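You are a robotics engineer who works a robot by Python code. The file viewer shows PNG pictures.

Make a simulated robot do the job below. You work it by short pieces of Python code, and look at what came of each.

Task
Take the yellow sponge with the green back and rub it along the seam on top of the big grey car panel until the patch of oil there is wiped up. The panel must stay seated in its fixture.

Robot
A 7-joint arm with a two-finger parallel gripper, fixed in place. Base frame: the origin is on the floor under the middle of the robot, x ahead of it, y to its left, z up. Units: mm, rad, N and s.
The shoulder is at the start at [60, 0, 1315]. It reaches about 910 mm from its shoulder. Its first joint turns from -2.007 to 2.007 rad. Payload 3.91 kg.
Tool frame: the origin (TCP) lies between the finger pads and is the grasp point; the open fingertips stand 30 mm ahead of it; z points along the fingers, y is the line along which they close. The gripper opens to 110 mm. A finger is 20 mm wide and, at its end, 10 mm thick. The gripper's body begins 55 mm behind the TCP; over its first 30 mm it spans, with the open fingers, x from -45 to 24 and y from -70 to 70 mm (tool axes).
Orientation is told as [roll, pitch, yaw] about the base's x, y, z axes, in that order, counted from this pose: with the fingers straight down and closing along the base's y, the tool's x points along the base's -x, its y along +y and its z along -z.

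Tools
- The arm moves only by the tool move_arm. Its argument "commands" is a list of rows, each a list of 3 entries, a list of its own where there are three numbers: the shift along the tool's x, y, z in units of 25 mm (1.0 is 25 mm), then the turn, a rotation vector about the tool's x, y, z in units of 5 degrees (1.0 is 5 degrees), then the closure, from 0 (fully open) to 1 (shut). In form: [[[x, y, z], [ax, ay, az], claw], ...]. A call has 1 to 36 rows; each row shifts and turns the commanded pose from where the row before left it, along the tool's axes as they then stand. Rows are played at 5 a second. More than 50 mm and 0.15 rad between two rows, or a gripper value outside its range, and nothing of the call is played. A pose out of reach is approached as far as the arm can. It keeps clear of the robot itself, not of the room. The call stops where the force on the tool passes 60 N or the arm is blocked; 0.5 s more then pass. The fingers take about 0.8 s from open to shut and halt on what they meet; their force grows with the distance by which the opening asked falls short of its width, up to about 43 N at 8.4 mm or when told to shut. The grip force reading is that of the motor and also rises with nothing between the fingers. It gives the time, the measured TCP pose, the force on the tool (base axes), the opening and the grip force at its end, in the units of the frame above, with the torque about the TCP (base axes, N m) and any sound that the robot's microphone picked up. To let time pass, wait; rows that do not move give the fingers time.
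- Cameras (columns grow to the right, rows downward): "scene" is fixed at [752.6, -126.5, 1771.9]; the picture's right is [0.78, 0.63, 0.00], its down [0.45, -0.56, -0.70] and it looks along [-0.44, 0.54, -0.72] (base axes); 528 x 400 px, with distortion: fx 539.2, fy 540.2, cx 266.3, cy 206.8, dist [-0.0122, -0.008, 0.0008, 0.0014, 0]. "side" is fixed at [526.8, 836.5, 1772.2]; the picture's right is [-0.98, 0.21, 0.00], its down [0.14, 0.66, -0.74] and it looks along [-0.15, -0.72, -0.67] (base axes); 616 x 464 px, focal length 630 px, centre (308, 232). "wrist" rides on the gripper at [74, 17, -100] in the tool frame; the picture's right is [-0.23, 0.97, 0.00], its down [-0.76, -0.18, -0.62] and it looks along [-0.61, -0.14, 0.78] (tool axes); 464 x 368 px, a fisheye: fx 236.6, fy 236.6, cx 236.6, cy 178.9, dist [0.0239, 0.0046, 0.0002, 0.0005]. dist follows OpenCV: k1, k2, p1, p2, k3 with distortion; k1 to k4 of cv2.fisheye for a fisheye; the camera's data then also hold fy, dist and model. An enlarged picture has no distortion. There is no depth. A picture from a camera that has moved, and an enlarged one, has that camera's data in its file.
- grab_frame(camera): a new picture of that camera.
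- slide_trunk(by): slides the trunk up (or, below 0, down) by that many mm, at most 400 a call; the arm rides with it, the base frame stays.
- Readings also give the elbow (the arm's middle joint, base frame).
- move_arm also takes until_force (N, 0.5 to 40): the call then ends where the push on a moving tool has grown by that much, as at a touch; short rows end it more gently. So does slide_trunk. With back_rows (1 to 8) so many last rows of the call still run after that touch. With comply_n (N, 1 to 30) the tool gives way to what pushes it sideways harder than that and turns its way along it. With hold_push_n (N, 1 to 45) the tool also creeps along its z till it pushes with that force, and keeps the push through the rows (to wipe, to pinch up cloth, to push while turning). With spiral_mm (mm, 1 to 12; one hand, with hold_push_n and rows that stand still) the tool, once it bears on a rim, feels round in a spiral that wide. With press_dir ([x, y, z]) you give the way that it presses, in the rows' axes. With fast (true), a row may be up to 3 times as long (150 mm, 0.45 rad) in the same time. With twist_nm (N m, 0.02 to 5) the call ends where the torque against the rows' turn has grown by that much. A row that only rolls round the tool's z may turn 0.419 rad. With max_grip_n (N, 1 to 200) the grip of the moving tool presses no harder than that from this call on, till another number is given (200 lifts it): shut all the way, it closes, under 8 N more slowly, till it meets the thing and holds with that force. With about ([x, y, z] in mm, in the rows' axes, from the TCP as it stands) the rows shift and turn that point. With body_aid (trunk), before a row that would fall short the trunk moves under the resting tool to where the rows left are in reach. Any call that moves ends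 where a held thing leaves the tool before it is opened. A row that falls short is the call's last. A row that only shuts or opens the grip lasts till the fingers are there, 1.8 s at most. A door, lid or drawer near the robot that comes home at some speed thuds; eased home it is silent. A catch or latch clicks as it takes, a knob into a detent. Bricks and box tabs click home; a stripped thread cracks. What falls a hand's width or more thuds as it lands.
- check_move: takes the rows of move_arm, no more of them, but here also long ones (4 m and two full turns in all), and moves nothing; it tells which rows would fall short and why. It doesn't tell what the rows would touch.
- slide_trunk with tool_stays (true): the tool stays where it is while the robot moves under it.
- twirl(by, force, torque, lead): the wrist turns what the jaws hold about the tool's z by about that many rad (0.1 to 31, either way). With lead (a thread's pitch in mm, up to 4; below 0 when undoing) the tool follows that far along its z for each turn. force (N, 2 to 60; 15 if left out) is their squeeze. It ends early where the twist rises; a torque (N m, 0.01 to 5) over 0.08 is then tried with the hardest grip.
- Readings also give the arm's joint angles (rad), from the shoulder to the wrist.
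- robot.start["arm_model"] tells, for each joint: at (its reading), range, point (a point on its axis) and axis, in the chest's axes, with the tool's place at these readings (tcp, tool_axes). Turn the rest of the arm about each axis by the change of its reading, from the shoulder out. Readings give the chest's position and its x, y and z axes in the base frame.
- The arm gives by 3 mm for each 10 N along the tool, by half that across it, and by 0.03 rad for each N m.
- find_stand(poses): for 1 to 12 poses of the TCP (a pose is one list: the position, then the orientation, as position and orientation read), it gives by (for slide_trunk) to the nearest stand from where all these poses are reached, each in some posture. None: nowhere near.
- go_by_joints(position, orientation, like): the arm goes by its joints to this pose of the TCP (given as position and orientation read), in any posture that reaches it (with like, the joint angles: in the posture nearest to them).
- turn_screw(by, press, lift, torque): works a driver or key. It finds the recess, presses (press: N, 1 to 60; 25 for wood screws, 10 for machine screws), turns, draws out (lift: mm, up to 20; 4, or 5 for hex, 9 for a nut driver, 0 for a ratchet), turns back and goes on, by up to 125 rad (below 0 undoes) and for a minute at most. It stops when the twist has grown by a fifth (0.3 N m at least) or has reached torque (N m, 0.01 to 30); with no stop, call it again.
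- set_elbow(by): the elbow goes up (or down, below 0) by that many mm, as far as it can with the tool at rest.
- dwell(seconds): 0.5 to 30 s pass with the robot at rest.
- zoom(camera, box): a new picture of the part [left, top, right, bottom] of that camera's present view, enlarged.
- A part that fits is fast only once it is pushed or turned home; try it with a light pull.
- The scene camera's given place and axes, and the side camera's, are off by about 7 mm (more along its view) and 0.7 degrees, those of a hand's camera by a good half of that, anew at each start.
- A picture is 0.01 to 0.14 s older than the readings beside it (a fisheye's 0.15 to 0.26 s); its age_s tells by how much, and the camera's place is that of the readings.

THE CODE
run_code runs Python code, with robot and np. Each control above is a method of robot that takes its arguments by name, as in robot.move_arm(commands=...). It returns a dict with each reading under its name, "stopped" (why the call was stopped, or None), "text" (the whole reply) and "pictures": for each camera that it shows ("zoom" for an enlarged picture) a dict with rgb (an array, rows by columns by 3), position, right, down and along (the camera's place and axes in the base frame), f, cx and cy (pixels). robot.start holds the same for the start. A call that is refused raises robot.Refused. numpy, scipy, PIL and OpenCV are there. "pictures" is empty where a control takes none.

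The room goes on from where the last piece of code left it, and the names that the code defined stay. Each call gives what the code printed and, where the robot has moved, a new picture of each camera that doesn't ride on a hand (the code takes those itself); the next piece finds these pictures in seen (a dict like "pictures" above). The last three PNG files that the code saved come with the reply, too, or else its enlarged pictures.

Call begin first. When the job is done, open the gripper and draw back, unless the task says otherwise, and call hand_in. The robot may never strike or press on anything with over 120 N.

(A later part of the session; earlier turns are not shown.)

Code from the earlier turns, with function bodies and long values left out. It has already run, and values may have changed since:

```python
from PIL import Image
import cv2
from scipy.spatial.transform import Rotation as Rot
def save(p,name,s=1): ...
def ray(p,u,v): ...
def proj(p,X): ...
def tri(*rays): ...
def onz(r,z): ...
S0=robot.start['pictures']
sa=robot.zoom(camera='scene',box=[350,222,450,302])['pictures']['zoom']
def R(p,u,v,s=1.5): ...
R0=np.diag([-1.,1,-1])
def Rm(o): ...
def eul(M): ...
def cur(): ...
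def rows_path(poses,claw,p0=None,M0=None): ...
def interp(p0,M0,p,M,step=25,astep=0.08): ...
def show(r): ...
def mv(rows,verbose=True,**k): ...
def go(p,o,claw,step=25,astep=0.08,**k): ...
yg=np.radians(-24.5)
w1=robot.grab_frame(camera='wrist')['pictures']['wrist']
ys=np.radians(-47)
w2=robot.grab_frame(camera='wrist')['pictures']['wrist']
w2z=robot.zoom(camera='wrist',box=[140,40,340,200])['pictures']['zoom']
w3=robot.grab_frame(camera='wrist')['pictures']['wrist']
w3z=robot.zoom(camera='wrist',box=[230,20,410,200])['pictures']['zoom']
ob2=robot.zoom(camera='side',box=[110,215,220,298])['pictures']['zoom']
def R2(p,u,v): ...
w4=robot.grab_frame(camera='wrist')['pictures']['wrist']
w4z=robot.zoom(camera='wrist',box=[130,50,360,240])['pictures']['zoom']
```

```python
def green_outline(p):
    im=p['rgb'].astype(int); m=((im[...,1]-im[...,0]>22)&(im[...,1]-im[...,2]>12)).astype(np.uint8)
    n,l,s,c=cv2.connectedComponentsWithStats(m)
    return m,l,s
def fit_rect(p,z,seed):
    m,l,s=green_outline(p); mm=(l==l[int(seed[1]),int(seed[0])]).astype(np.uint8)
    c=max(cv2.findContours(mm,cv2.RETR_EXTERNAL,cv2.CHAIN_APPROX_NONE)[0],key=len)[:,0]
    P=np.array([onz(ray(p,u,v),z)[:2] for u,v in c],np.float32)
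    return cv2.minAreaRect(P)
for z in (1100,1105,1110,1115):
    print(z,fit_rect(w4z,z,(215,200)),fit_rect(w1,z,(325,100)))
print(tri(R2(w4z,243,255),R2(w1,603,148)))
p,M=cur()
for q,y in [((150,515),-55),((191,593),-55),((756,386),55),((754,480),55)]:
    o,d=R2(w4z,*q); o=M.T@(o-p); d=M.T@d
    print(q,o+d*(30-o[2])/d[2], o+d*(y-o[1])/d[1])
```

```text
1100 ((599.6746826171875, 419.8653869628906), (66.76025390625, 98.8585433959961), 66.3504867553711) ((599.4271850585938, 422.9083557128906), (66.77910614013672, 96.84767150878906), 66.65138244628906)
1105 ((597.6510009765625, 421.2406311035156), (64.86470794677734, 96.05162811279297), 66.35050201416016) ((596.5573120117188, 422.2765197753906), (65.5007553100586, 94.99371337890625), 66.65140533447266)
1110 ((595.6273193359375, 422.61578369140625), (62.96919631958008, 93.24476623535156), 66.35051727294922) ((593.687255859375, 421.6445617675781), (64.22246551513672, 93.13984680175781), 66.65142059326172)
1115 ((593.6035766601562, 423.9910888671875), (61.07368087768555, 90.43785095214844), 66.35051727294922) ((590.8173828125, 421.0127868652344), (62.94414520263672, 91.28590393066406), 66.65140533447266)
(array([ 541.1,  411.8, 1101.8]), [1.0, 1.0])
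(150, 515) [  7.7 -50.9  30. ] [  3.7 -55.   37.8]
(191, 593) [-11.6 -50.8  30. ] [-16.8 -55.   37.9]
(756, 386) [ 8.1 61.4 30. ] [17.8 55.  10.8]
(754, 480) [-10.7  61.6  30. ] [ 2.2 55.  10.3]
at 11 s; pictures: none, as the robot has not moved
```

```python
yg=np.radians(-23.6)
r=go([593.3,417.3,1145],[0,0,yg],0,step=15)
r=go([593.3,417.3,1118],[0,0,yg],0,step=10,until_force=5)
w5=robot.grab_frame(camera='wrist')['pictures']['wrist']; save(w5,'w5.png',2)
g1=robot.zoom(camera='scene',box=[340,205,470,305])['pictures']['zoom']; save(g1,'a.png',1.5)
print(fit_rect(w5,1105,(245,150)))
# sponge thickness from the first scene zoom
top=onz(R(sa,412,481),1110); o,d=R(sa,400,556)
t=((top-o)[:2]@d[:2])/(d[:2]@d[:2]); print(top,o+d*t)
```

```text
t 12.4 pos [591.9, 415.8, 1146.2] ori [0.003, -0.008, -0.41] F [-0.1, 0.3, 0.7] M [-0.02, 0.01, 0.02] w 110.0 ff 0.1 stop None
t 14.1 pos [594.6, 417.6, 1117.8] ori [-0.004, 0.007, -0.41] F [-0.1, -0.5, 0.3] M [0.0, 0.0, -0.01] w 110.0 ff 0.0 stop None
((596.4616088867188, 421.0450439453125), (64.75656127929688, 95.56839752197266), 65.99044036865234)
[ 613.4  371.8 1110. ] [ 615.4  372.3 1085.2]
at 14 s; pictures: scene, side, w5.png, a.png
```

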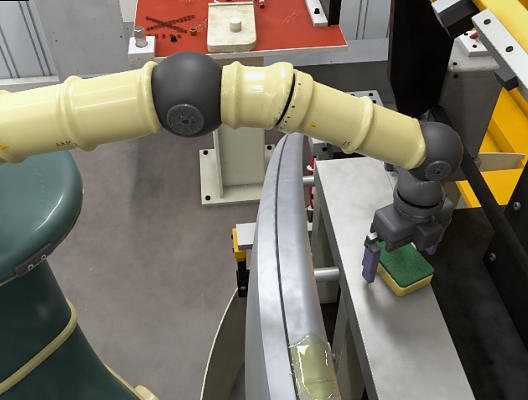

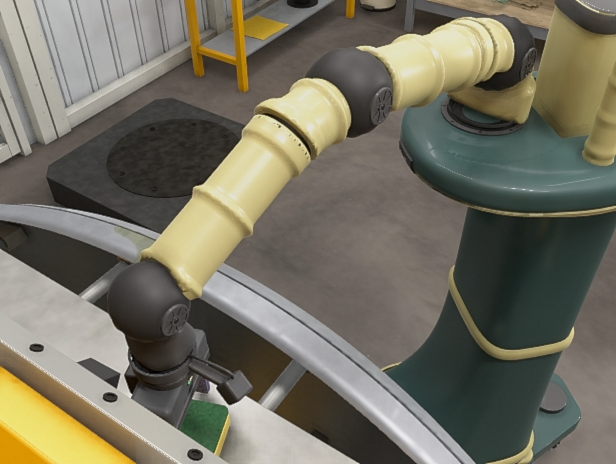

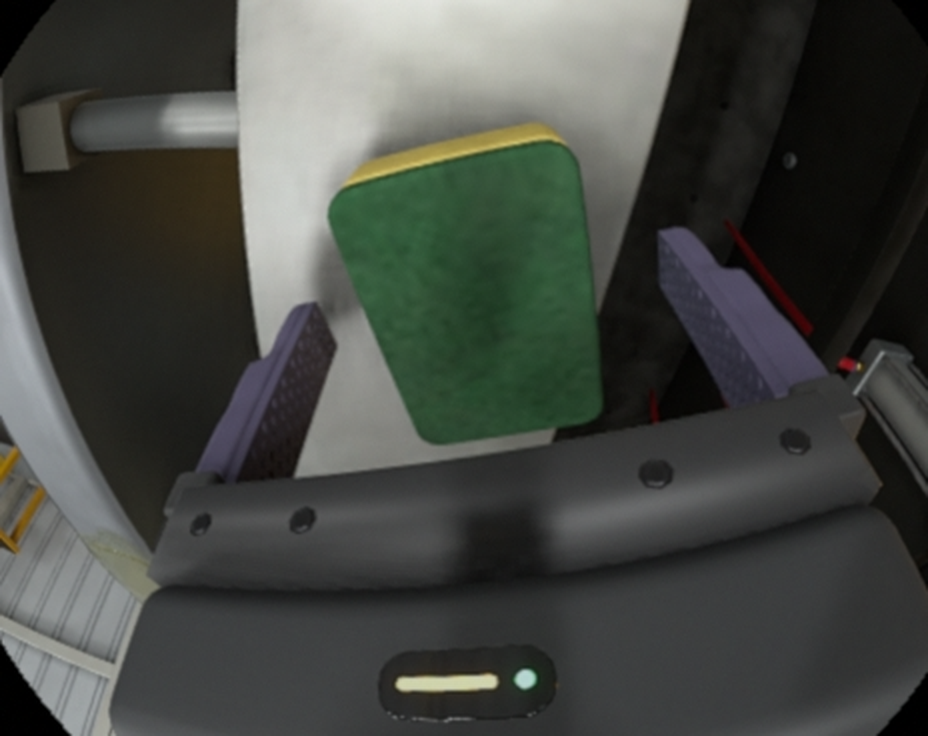

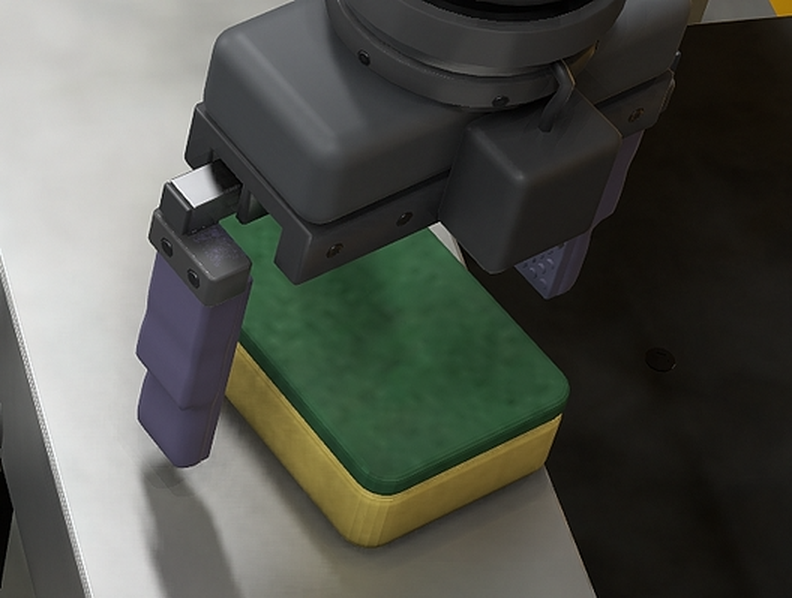

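```python
r=go([593.8,417.3,1119.5],[0,0,yg],0)
Z=[[0,0,0],[0,0,0]]
r=mv([Z+[1.0]],max_grip_n=25)
r=mv([Z+[1.0]]*2)
w6=robot.grab_frame(camera='wrist')['pictures']['wrist']; save(w6,'w6.png',2)
g2=robot.zoom(camera='scene',box=[355,225,450,300])['pictures']['zoom']; save(g2,'a.png',1.5)
grasp_pose=cur()
```

```text
t 14.8 pos [593.8, 418.5, 1119.2] ori [0.003, 0.0, -0.41] F [0.6, 0.0, 0.7] M [-0.01, 0.0, 0.03] w 110.0 ff 0.0 stop None
t 18.4 pos [593.7, 417.7, 1121.0] ori [0.005, -0.004, -0.412] F [0.8, -1.2, 4.6] M [-0.03, -0.01, -0.02] w 25.2 ff 16.5 stop None
t 18.9 pos [593.6, 417.7, 1121.0] ori [0.005, -0.004, -0.412] F [0.4, 0.4, 4.7] M [0.02, 0.01, -0.01] w 23.5 ff 18.6 stop None
at 19 s; pictures: scene, side, w6.png, a.png
```

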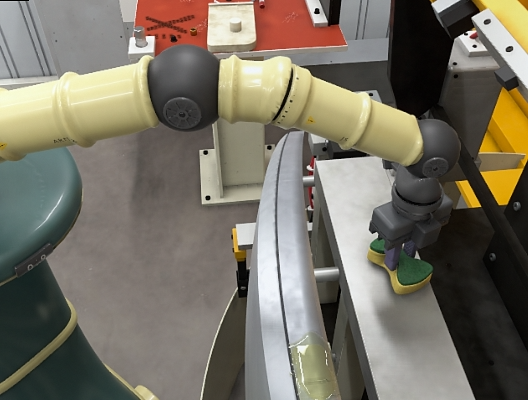

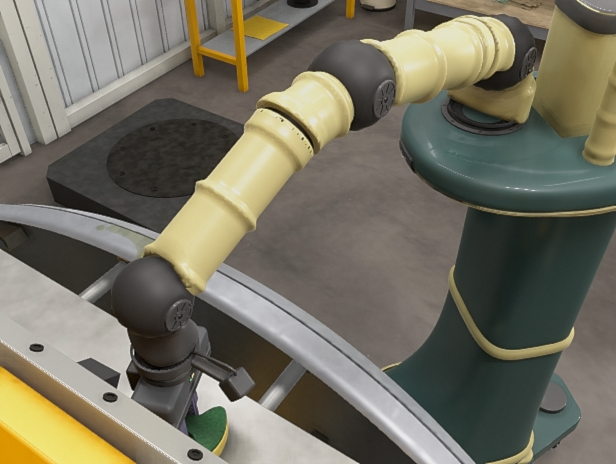

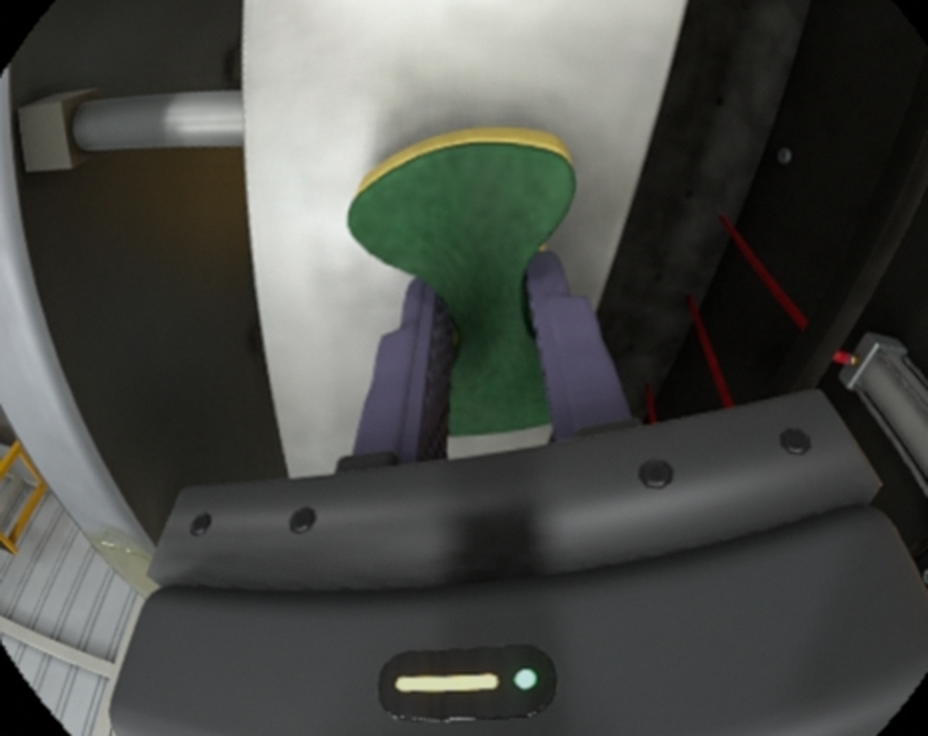

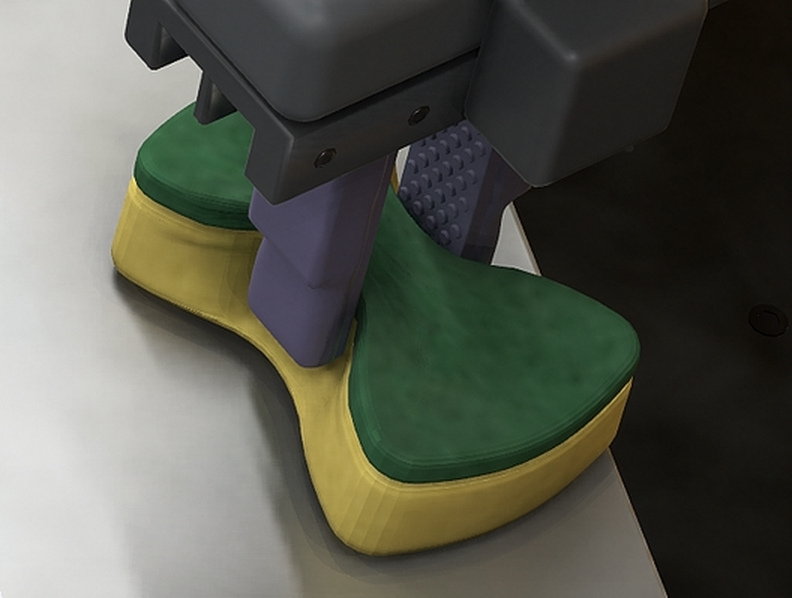

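```python
CL=0.67
r=mv([Z+[CL]]*3)
g2=robot.zoom(camera='scene',box=[355,225,450,300])['pictures']['zoom']; save(g2,'a.png',1.5)
r=mv([[[0,0,-0.5],[0,0,0],CL]]*2+[[[0,0,-1],[0,0,0],CL]]*2)
w6=robot.grab_frame(camera='wrist')['pictures']['wrist']; save(w6,'w6.png',2)
g3=robot.zoom(camera='scene',box=[355,190,470,280])['pictures']['zoom']; save(g3,'b.png',1.5)
```

```text
t 20.1 pos [594.0, 418.2, 1121.9] ori [0.006, -0.004, -0.41] F [-0.8, -0.8, 1.0] M [-0.01, 0.02, 0.04] w 38.1 ff 7.5 stop None
t 21.5 pos [590.9, 418.0, 1195.3] ori [0.006, -0.004, -0.41] F [0.4, -0.5, -0.8] M [0.01, -0.04, 0.01] w 38.1 ff 7.3 stop None
at 22 s; pictures: scene, side, a.png, w6.png, b.png
```

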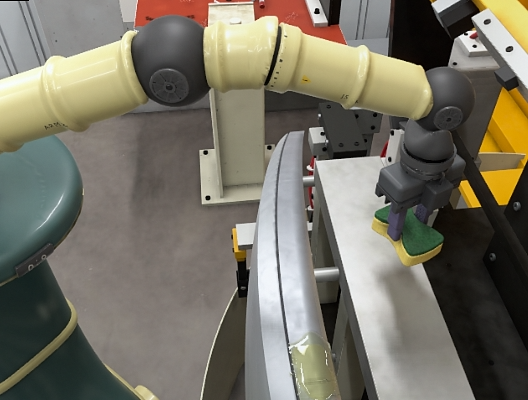

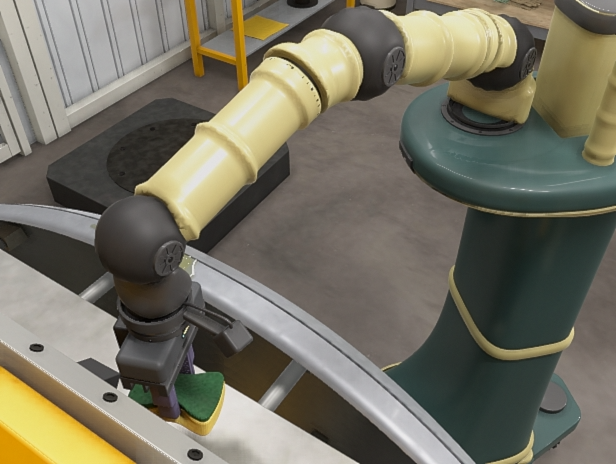

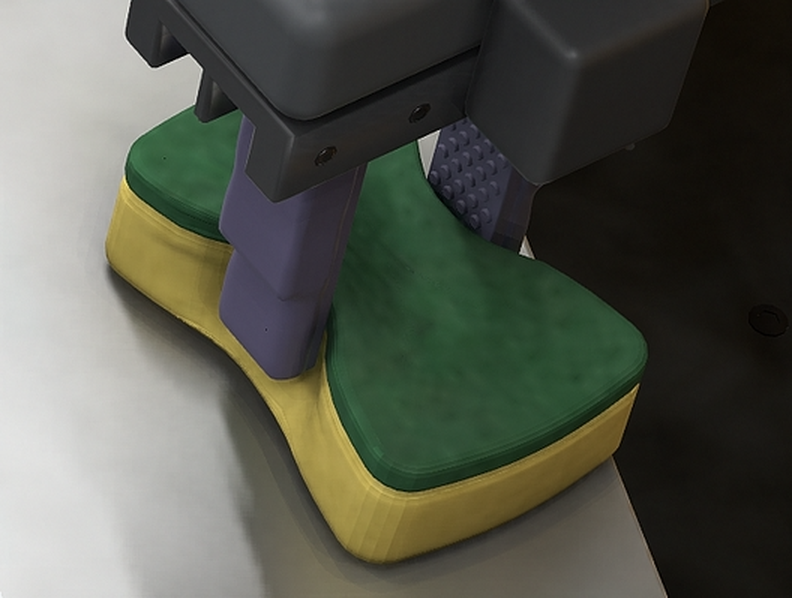

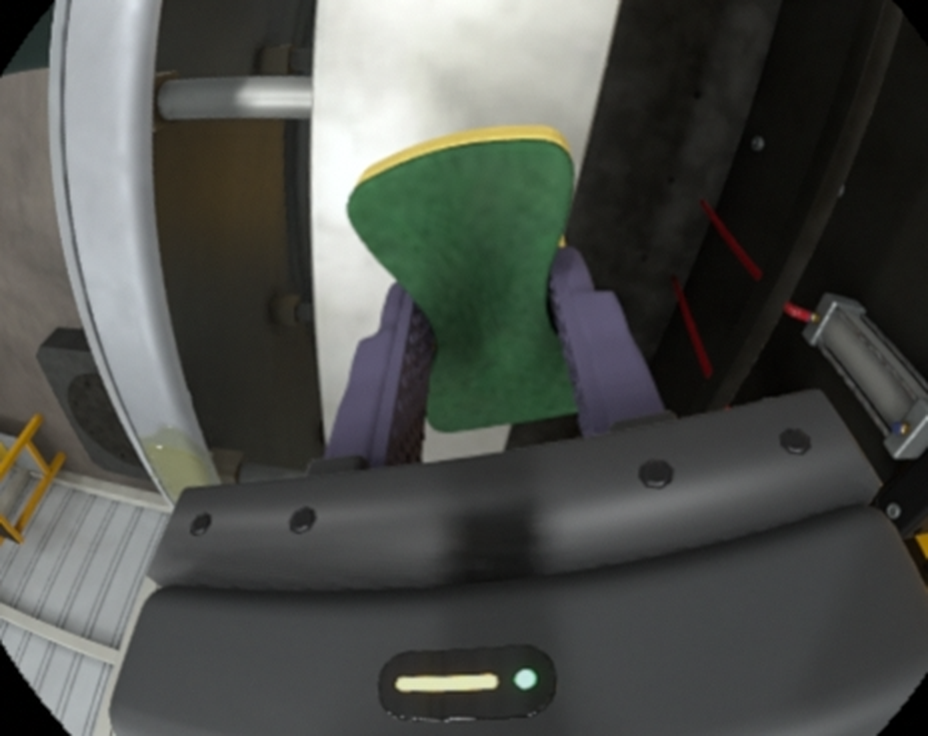

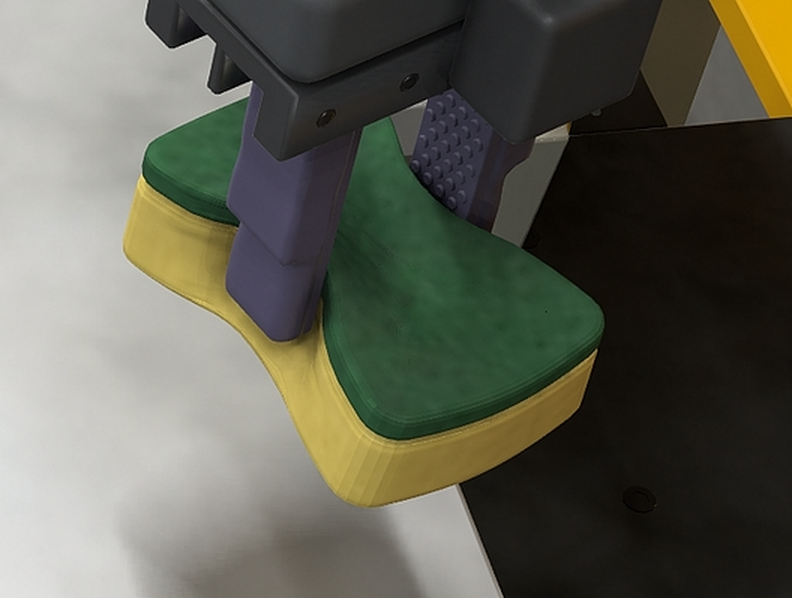

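```python
def fixw(p,yaw):
    q=dict(p); M=Rm([0,0,yaw]); q['position']=p['position']-5.3*M[:,1]+1.6*M[:,0]; return q
W2,W3,W2z,W3z=[fixw(p,-0.82) for p in (w2,w3,w2z,w3z)]
W1=fixw(w1,-0.424)
a=np.radians(-42.2); es=np.array([np.cos(a),np.sin(a),0]); en=np.array([-np.sin(a),np.cos(a),0])
def ortho(p,z=1129,s0=150,s1=520,n0=440,n1=620,k=2.5):
    ss=np.arange(s0,s1,1/k); nn=np.arange(n1,n0,-1/k)
    Sg,Ng=np.meshgrid(ss,nn); X=Sg[...,None]*es+Ng[...,None]*en+np.array([0,0,z])
    d=X-p['position']; c0,c1,c2=d@p['right'],d@p['down'],d@p['along']
    if p.get('model')=='fisheye':
        r=np.hypot(c0,c1); t=np.arctan2(r,c2); kk=p['dist']; td=t*(1+kk[0]*t**2+kk[1]*t**4+kk[2]*t**6+kk[3]*t**8)
        u=p['cx']+p['f']*td*c0/r; v=p['cy']+p['fy']*td*c1/r
    else:
        u=p['cx']+p['f']*c0/c2; v=p['cy']+p['f']*c1/c2
    im=cv2.remap(p['rgb'],u.astype(np.float32),v.astype(np.float32),cv2.INTER_CUBIC).copy()
    for s in range(int(np.ceil(s0/50)*50),s1,50):
        x=int((s-s0)*k); cv2.line(im,(x,0),(x,12),(255,0,0),1); cv2.putText(im,str(s),(x+2,22),0,0.4,(255,0,0))
    for n in range(int(np.ceil(n0/20)*20),n1,20):
        y=int((n1-n)*k); cv2.line(im,(0,y),(12,y),(255,0,0),1); cv2.putText(im,str(n),(14,y+4),0,0.4,(255,0,0))
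        for s in range(int(np.ceil(s0/50)*50),s1,50): cv2.circle(im,(int((s-s0)*k),y),1,(255,0,0),-1)
    return im
Image.fromarray(np.vstack([ortho(W2),ortho(W3)])).save('o1.png')
Image.fromarray(np.vstack([ortho(W1),ortho(seen['side'],z=1132)])).save('o2.png')
```

```text
at 22 s; pictures: o1.png, o2.png
```

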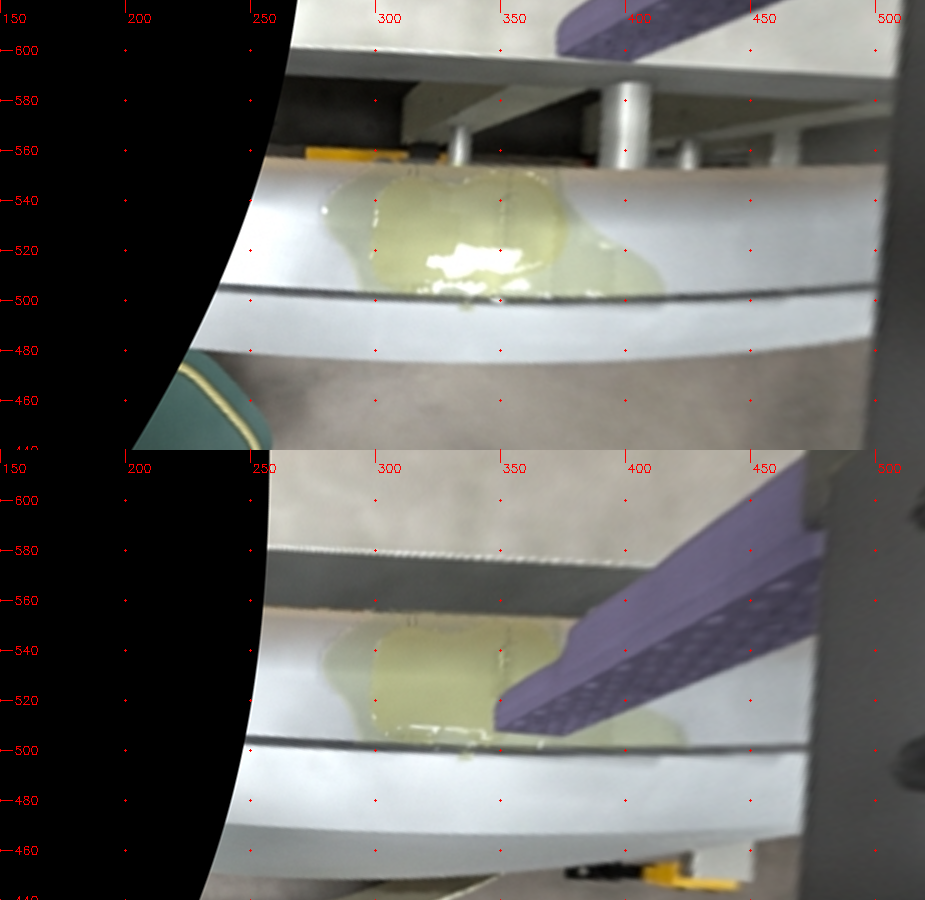

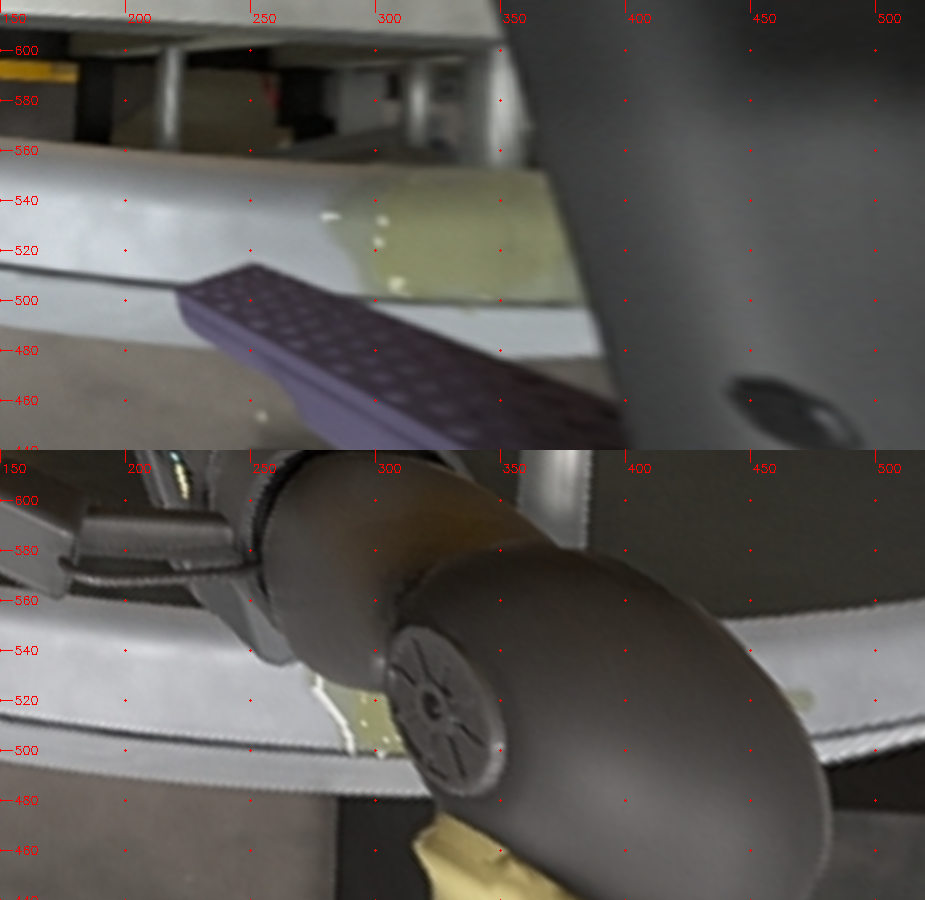

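```python
def sample(p,X):
    uv=np.array([proj(p,x) for x in X]).astype(np.float32)
    g=p['rgb'].astype(np.float32)[...,1]
    return cv2.remap(g,uv[None,:,0].copy(),uv[None,:,1].copy(),cv2.INTER_CUBIC)[0]
def seam_pts(p,ss,z=1129,n0=495,n1=530):
    out=[]
    for s in ss:
        nn=np.arange(n0,n1,0.25); X=[s*es+n*en+[0,0,z] for n in nn]
        g=sample(p,X); from scipy.ndimage import gaussian_filter1d as gf
        dd=gf(g,3)-gf(g,14); i=np.argmin(dd); out.append((s,nn[i],round(float(dd[i]))))
    return out
ss=np.arange(250,500,20)
A=seam_pts(W2,ss); B=seam_pts(W3,ss[ss<470]); 
print(A);print(B)
C=seam_pts(S0['side'],np.arange(150,620,20),z=1132,n0=488,n1=545); print(C)
for p in (W2,W3,S0['side']): print(p['position']@es,p['position']@en,p['position'][2])
```

```text
[(np.int64(250), np.float64(504.5), -84), (np.int64(270), np.float64(503.25), -77), (np.int64(290), np.float64(502.25), -74), (np.int64(310), np.float64(501.25), -59), (np.int64(330), np.float64(500.5), -63), (np.int64(350), np.float64(501.5), -26), (np.int64(370), np.float64(499.5), -61), (np.int64(390), np.float64(500.0), -57), (np.int64(410), np.float64(500.5), -56), (np.int64(430), np.float64(501.0), -63), (np.int64(450), np.float64(502.0), -54), (np.int64(470), np.float64(503.5), -54), (np.int64(490), np.float64(505.0), -45)]
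[(np.int64(250), np.float64(504.25), -90), (np.int64(270), np.float64(503.0), -84), (np.int64(290), np.float64(502.0), -76), (np.int64(310), np.float64(501.0), -63), (np.int64(330), np.float64(500.5), -62), (np.int64(350), np.float64(499.5), -61), (np.int64(370), np.float64(499.25), -46), (np.int64(390), np.float64(499.75), -46), (np.int64(410), np.float64(499.75), -44), (np.int64(430), np.float64(529.75), -57), (np.int64(450), np.float64(500.5), -45)]
[(np.int64(150), np.float64(513.5), -58), (np.int64(170), np.float64(510.5), -53), (np.int64(190), np.float64(507.75), -62), (np.int64(210), np.float64(505.25), -64), (np.int64(230), np.float64(503.25), -56), (np.int64(250), np.float64(501.5), -51), (np.int64(270), np.float64(500.25), -48), (np.int64(290), np.float64(498.5), -38), (np.int64(310), np.float64(498.0), -43), (np.int64(330), np.float64(497.0), -35), (np.int64(350), np.float64(496.75), -49), (np.int64(370), np.float64(497.0), -37), (np.int64(390), np.float64(497.25), -39), (np.int64(410), np.float64(499.0), -45), (np.int64(430), np.float64(500.0), -50), (np.int64(450), np.float64(488.0), -74), (np.int64(470), np.float64(504.25), -49), (np.int64(490), np.float64(507.25), -46), (np.int64(510), np.float64(499.75), -40), (np.int64(530), np.float64(515.0), -46), (np.int64(550), np.float64(520.5), -32), (np.int64(570), np.float64(527.0), -26), (np.int64(590), np.float64(533.5), -16), (np.int64(610), np.float64(537.5), -10)]
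265.3446980039672 538.8621504872192 1330.2
248.7970695555614 455.28358868615976 1315.7
-171.63841164482142 973.5454512492175 1772.2
at 22 s; pictures: none, as the robot has not moved
```

```python
ZT=1128.0; H=42.0
def spose(s,dn=0,dz=0,dyaw=0,roll=0):
    n=499.7+(s-375)**2/3400+26.5+dn; z=ZT-(s-300)**2/4800
    pitch=np.arctan((s-300)/2400); yaw=a+np.arctan((s-375)/1700)+dyaw
    M=Rot.from_euler('z',a+np.arctan((s-375)/1700)).as_matrix()@Rot.from_euler('xyz',[roll,pitch,dyaw]).as_matrix()@R0
    P=s*es+n*en+np.array([0,0,z])-M[:,2]*(H+dz)
    return P,M
def snz(p=None):
    if p is None: p=cur()[0]
    return np.array([p@es,p@en,p[2]])
p0,M0=cur()
P1=np.array([575,370,1215.]); M1=Rm([0,0,np.radians(-28)])
P2,M2=spose(510,dz=45)
path=interp(p0,M0,P1,M1,step=25)+interp(P1,M1,P2,M2,step=30)
rows=rows_path(path,CL); print(len(rows),robot.check_move(commands=rows)['text'])
r=mv(rows); print(P2,eul(M2)*1000,snz())
w7=robot.grab_frame(camera='wrist')['pictures']['wrist']; save(w7,'w7.png',2)
ob3=robot.zoom(camera='side',box=[30,150,230,300])['pictures']['zoom']; save(ob3,'d.png',1.5)
```

```text
16 every row is in reach
t 26.4 pos [742.6, 46.5, 1204.2] ori [-0.003, 0.086, -0.655] F [0.3, 0.0, 0.2] M [0.02, -0.02, 0.01] w 38.1 ff 7.1 stop None
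[ 740.9   46.6 1205.5] [   0.    87.3 -657.3] [ 518.9  533.3 1204.2]
at 26 s; pictures: scene, side, w7.png, d.png
```

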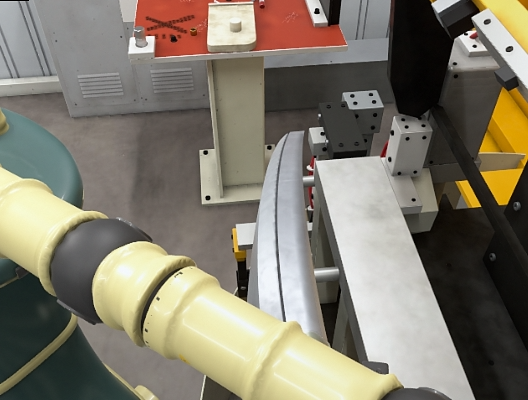

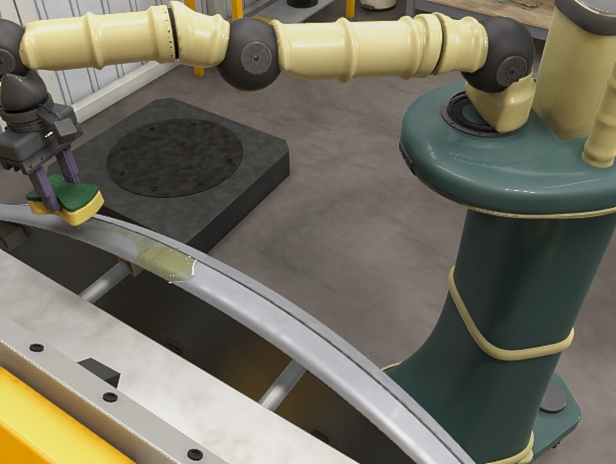

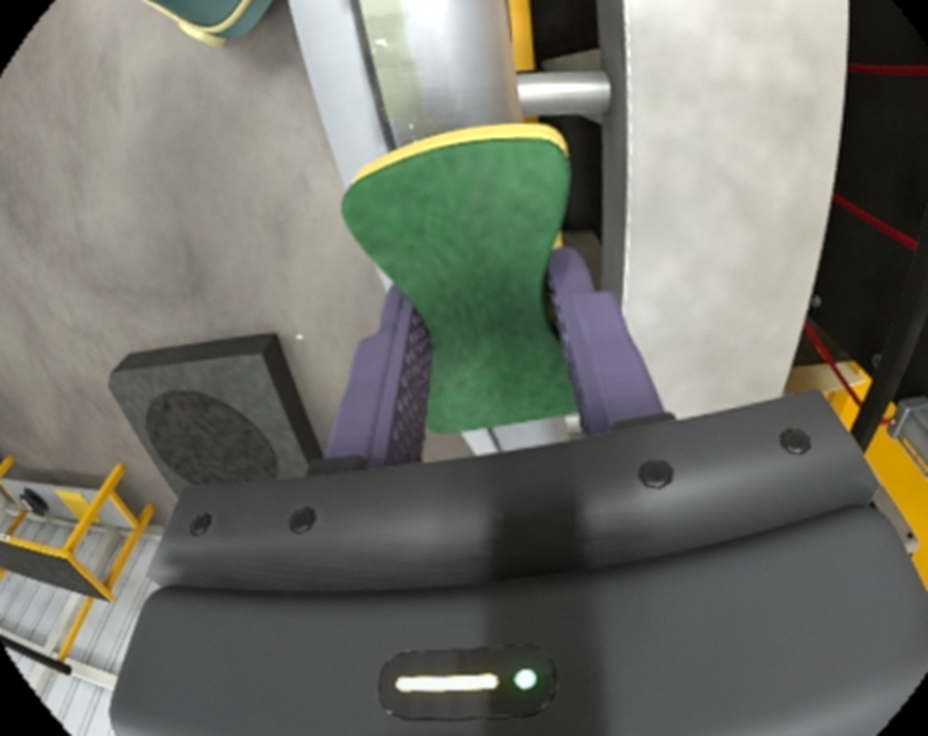

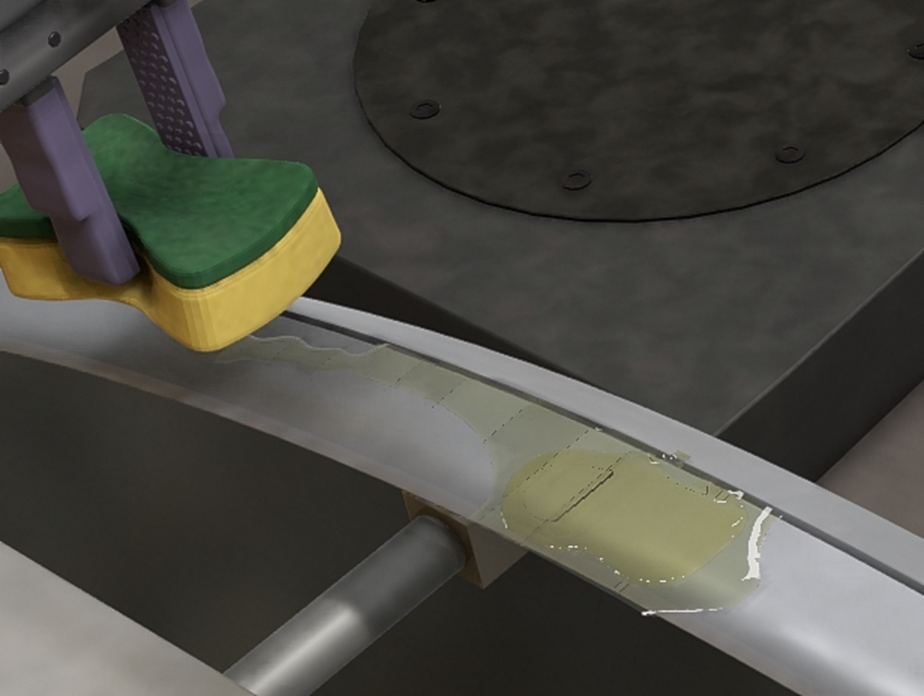

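```python
print(snz(onz(R(ob3,205,357),1123)))
p0,M0=cur()
P,M=spose(520,dz=15)
r=mv(rows_path(interp(p0,M0,P,M,step=15),CL),until_force=4)
r=mv([[[0,0,0.16],[0,0,0],CL]]*8,until_force=3); print(snz(),snz(spose(520)[0]))
r=mv([Z+[CL]]*2)
w7=robot.grab_frame(camera='wrist')['pictures']['wrist']; save(w7,'w7.png',2)
ob3=robot.zoom(camera='side',box=[0,150,200,300])['pictures']['zoom']; save(ob3,'d.png',1.5)
```

```text
[ 502.3  530.  1123. ]
t 28.2 pos [744.9, 41.7, 1174.0] ori [0.0, 0.095, -0.655] F [0.0, 0.2, 0.0] M [0.0, 0.0, 0.01] w 38.1 ff 6.9 stop None
t 29.6 pos [746.9, 41.4, 1166.9] ori [0.002, 0.095, -0.655] F [0.0, -1.4, 1.1] M [0.02, 0.05, 0.0] w 38.2 ff 7.7 stop stopped in row 4: the force on the tool changed by as much as was asked; the commanded pose now lies on the row's line, as far along as the tool got
[ 525.5  532.4 1166.9] [ 523.8  532.7 1159.7]
t 30.0 pos [746.9, 41.4, 1167.0] ori [0.002, 0.095, -0.655] F [0.2, -1.0, 1.3] M [0.0, 0.02, 0.03] w 38.2 ff 7.5 stop None
at 30 s; pictures: scene, side, w7.png, d.png
```

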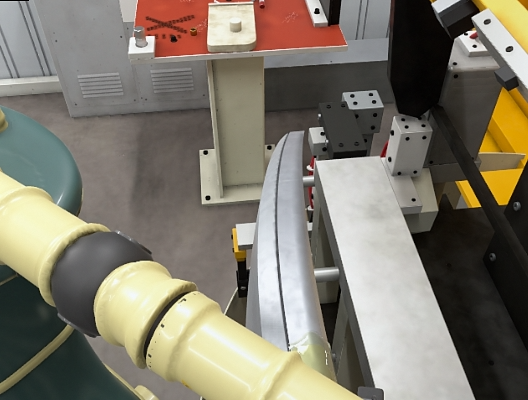

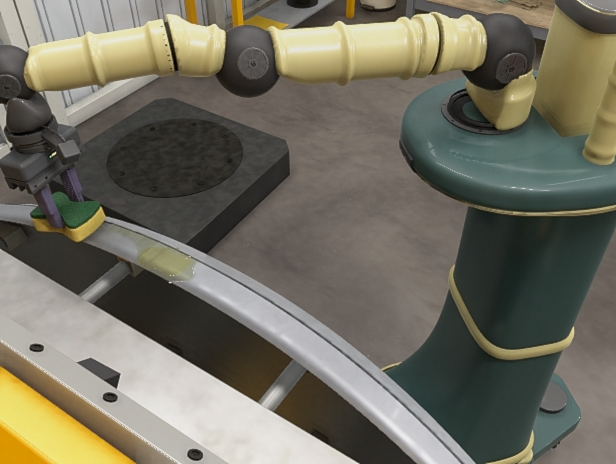

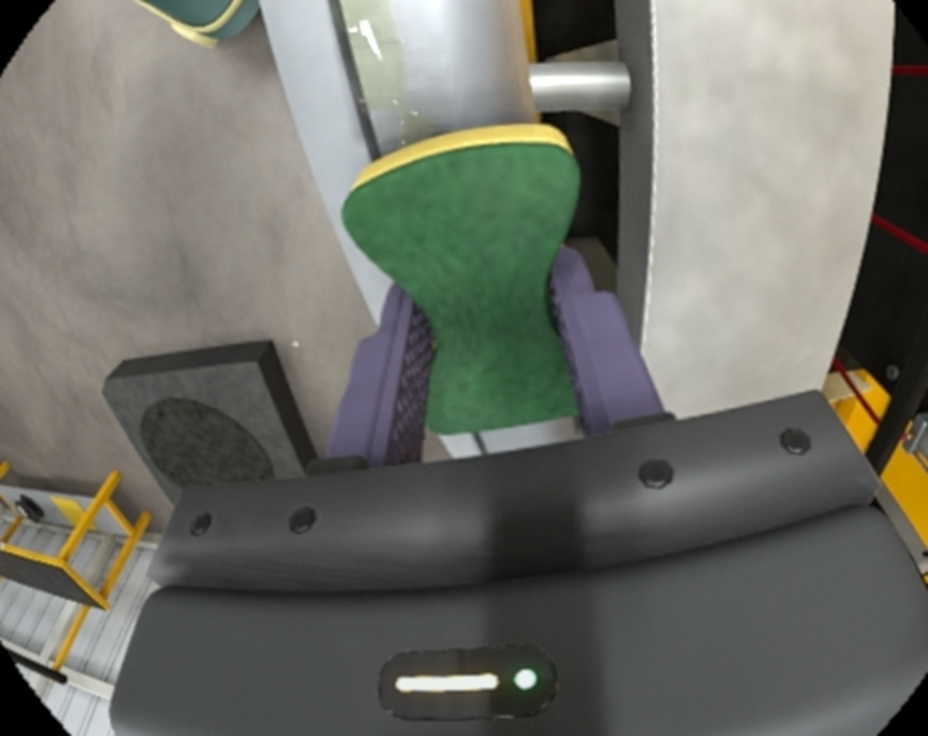

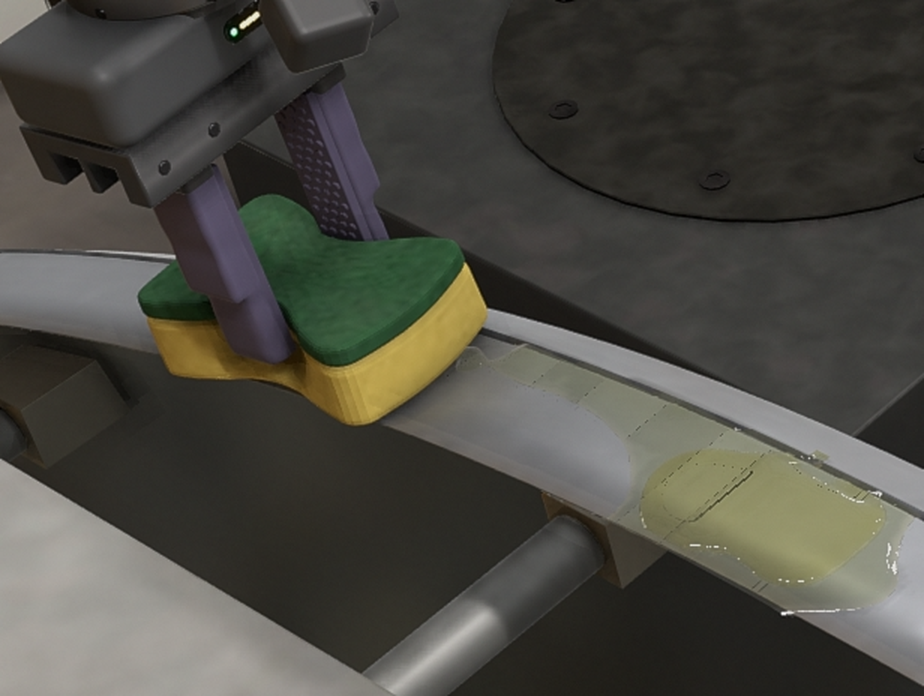

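```python
def stroke(s0,s1,dn0,dn1,step=8,push=5,pre=0,post=0,roll0=0,roll1=0,**k):
    n=int(np.ceil(abs(s1-s0)/step))
    P0,M0=spose(s0,dn0,roll=roll0)
    path=[(P0,M0)]*pre+[spose(s0+(s1-s0)*i/n,dn0+(dn1-dn0)*min(1,i/min(n,4)),roll=roll0+(roll1-roll0)*min(1,i/min(n,4))) for i in range(1,n+1)]
    path+= [path[-1]]*post
    r=mv(rows_path(path,CL,P0,M0),hold_push_n=push,**k)
    P,M=path[-1]; F=np.array(r['ft_force'])
    print('  snz',snz(),'plan',snz(P),'F s,n,z',F@es,F@en,F[2])
    return r
r=stroke(520,410,0,-3,pre=4)
print(r['text'])
w7=robot.grab_frame(camera='wrist')['pictures']['wrist']; save(w7,'w7.png',2)
ob3=robot.zoom(camera='side',box=[20,160,220,310])['pictures']['zoom']; save(ob3,'d.png',1.5)
```

```text
t 34.1 pos [658.1, 110.7, 1169.0] ori [-0.002, 0.043, -0.714] F [2.3, -1.7, 4.1] M [0.0, -0.04, 0.02] w 38.0 ff 7.6 stop None
  snz [ 413.2  524.1 1169. ] plan [ 411.9  523.6 1167.4] F s,n,z 2.8457755733086083 0.2855895417554023 4.1
time: 34.1
position: [658.1, 110.7, 1169.0]
orientation: [-0.002, 0.043, -0.714]
ft_force: [2.3, -1.7, 4.1]
moment: [0.0, -0.04, 0.02]
width: 38.0
finger_force: 7.6
joint angles: [0.021, 0.962, 0.377, 1.229, -0.319, 1.037, 1.091]
elbow: [399.6, 6.4, 1509.9]
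joints allow a turn about the tool's z of: [2.618, -4.538]
trunk travel left (down, up): [-901.0, 89.0]
chest position: [0.8, -0.1, 1316.1]
chest axes: [[1.0, 0.0001, -0.0001], [-0.0001, 1.0, 0.0002], [0.0001, -0.0002, 1.0]]
at 36 s; pictures: scene, side, w7.png, d.png
```

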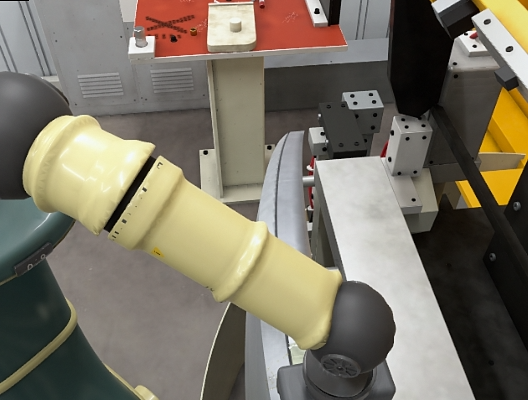

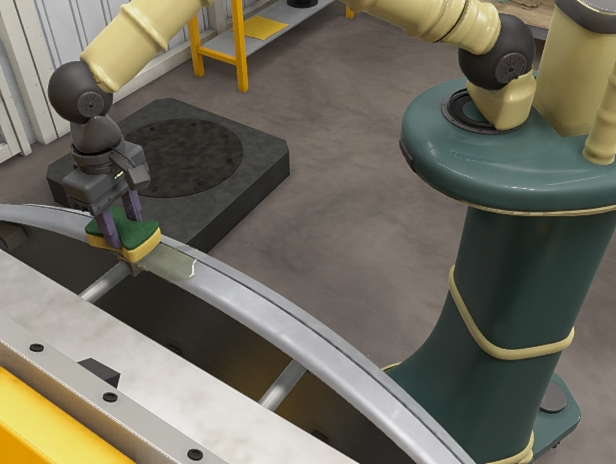

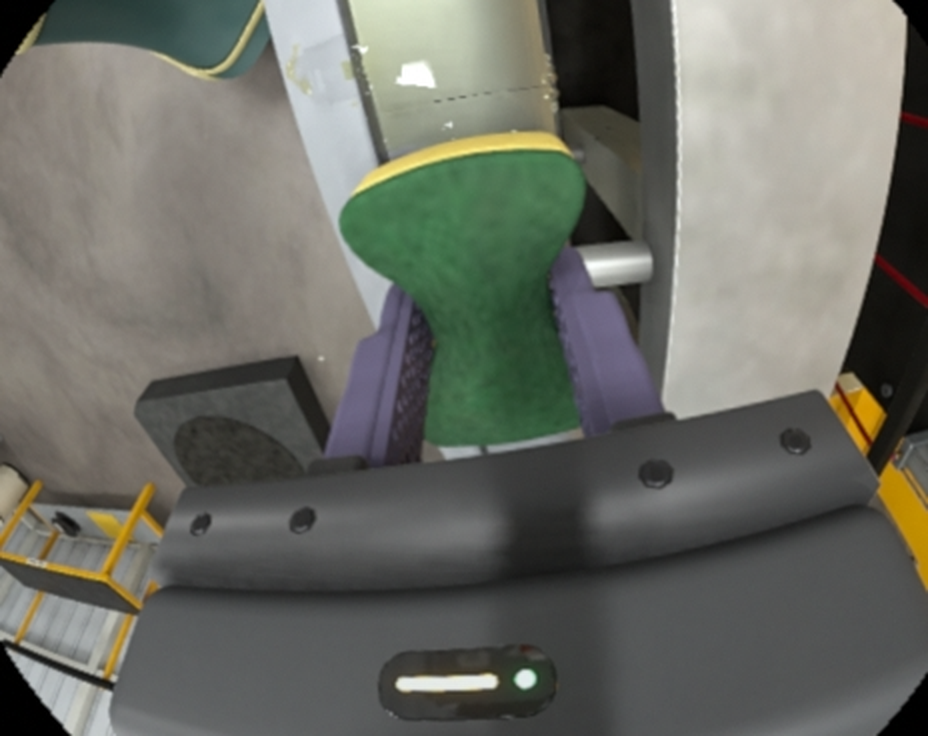

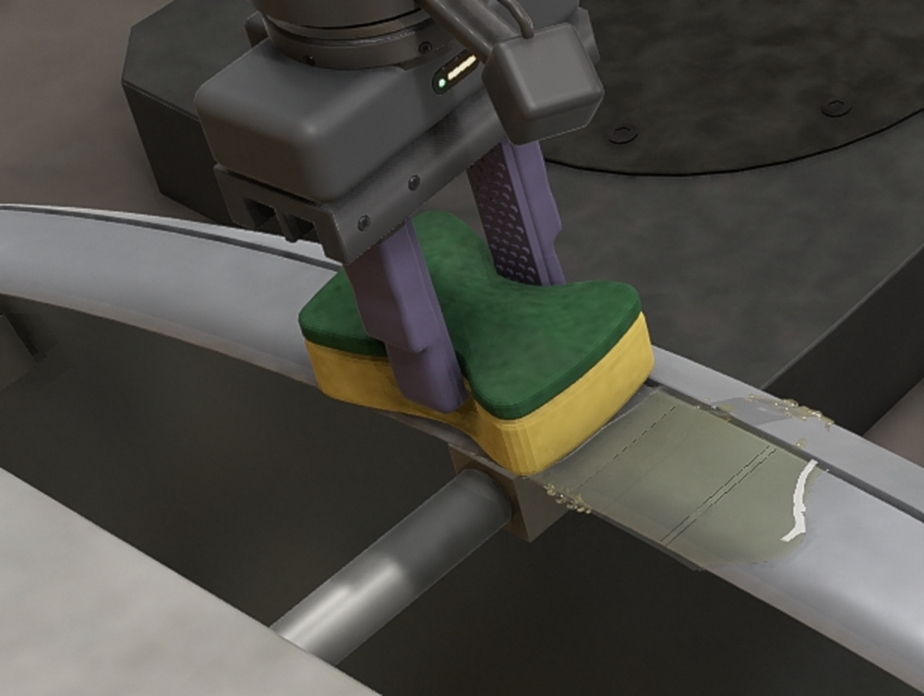

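```python
z=robot.zoom(camera='wrist',box=[110,0,310,130])['pictures']['zoom']; save(z,'a.png',2)
z=robot.zoom(camera='side',box=[115,220,215,300])['pictures']['zoom']; save(z,'b.png',1.5)
```

```text
at 37 s; pictures: a.png, b.png
```

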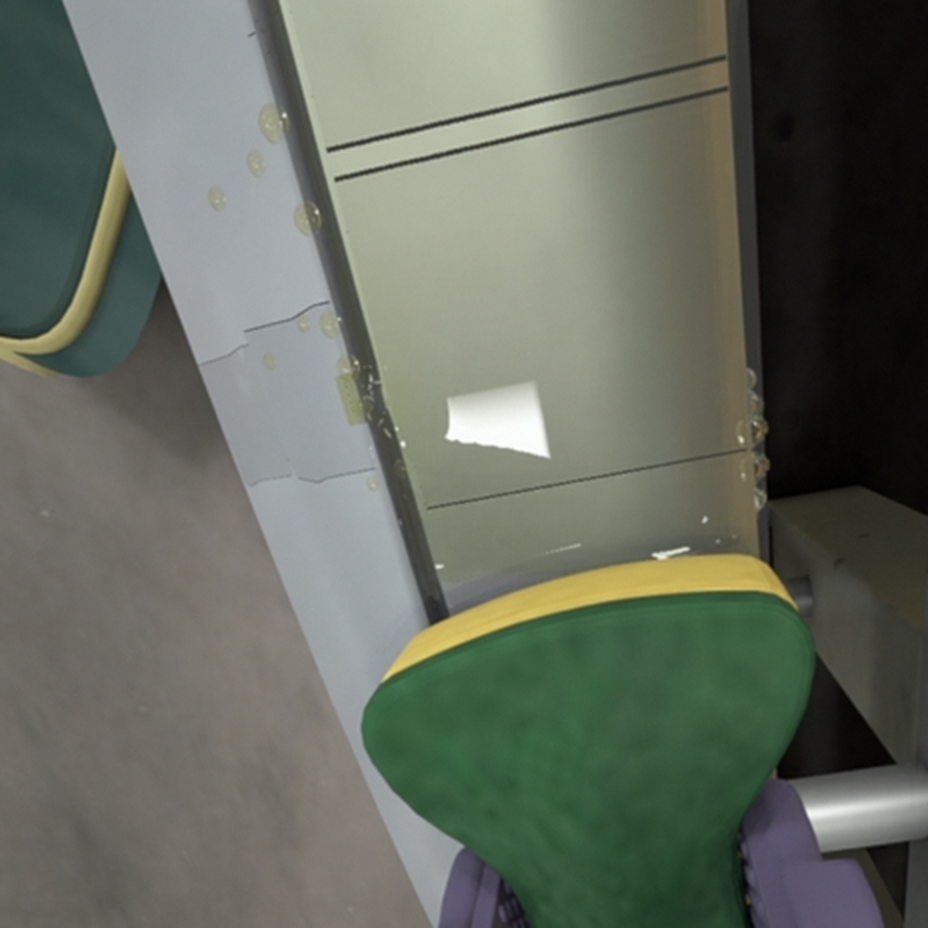

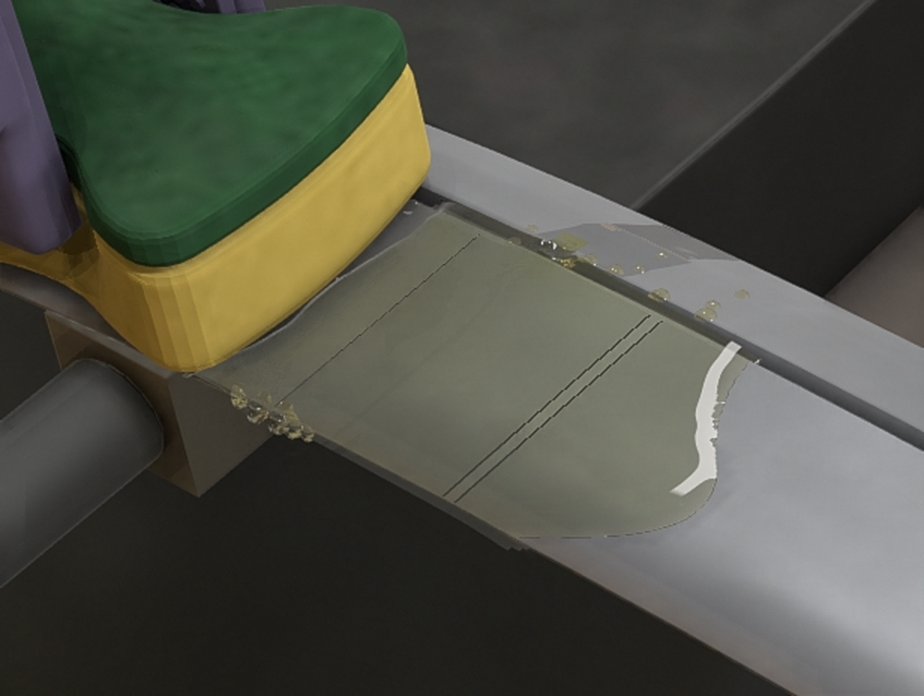

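```python
r=stroke(410,290,-3,-3,step=8,push=5,post=2)
w7=robot.grab_frame(camera='wrist')['pictures']['wrist']; save(w7,'w7.png',2)
ob3=robot.zoom(camera='side',box=[60,170,260,320])['pictures']['zoom']; save(ob3,'d.png',1.5)
```

```text
t 40.5 pos [568.8, 192.5, 1172.0] ori [0.002, -0.005, -0.788] F [1.6, -2.0, 5.0] M [0.0, -0.06, -0.01] w 38.0 ff 8.4 stop None
  snz [ 292.1  524.7 1172. ] plan [ 289.8  525.3 1170. ] F s,n,z 2.5287285327047804 -0.40685624965671563 5.0
at 42 s; pictures: scene, side, w7.png, d.png
```

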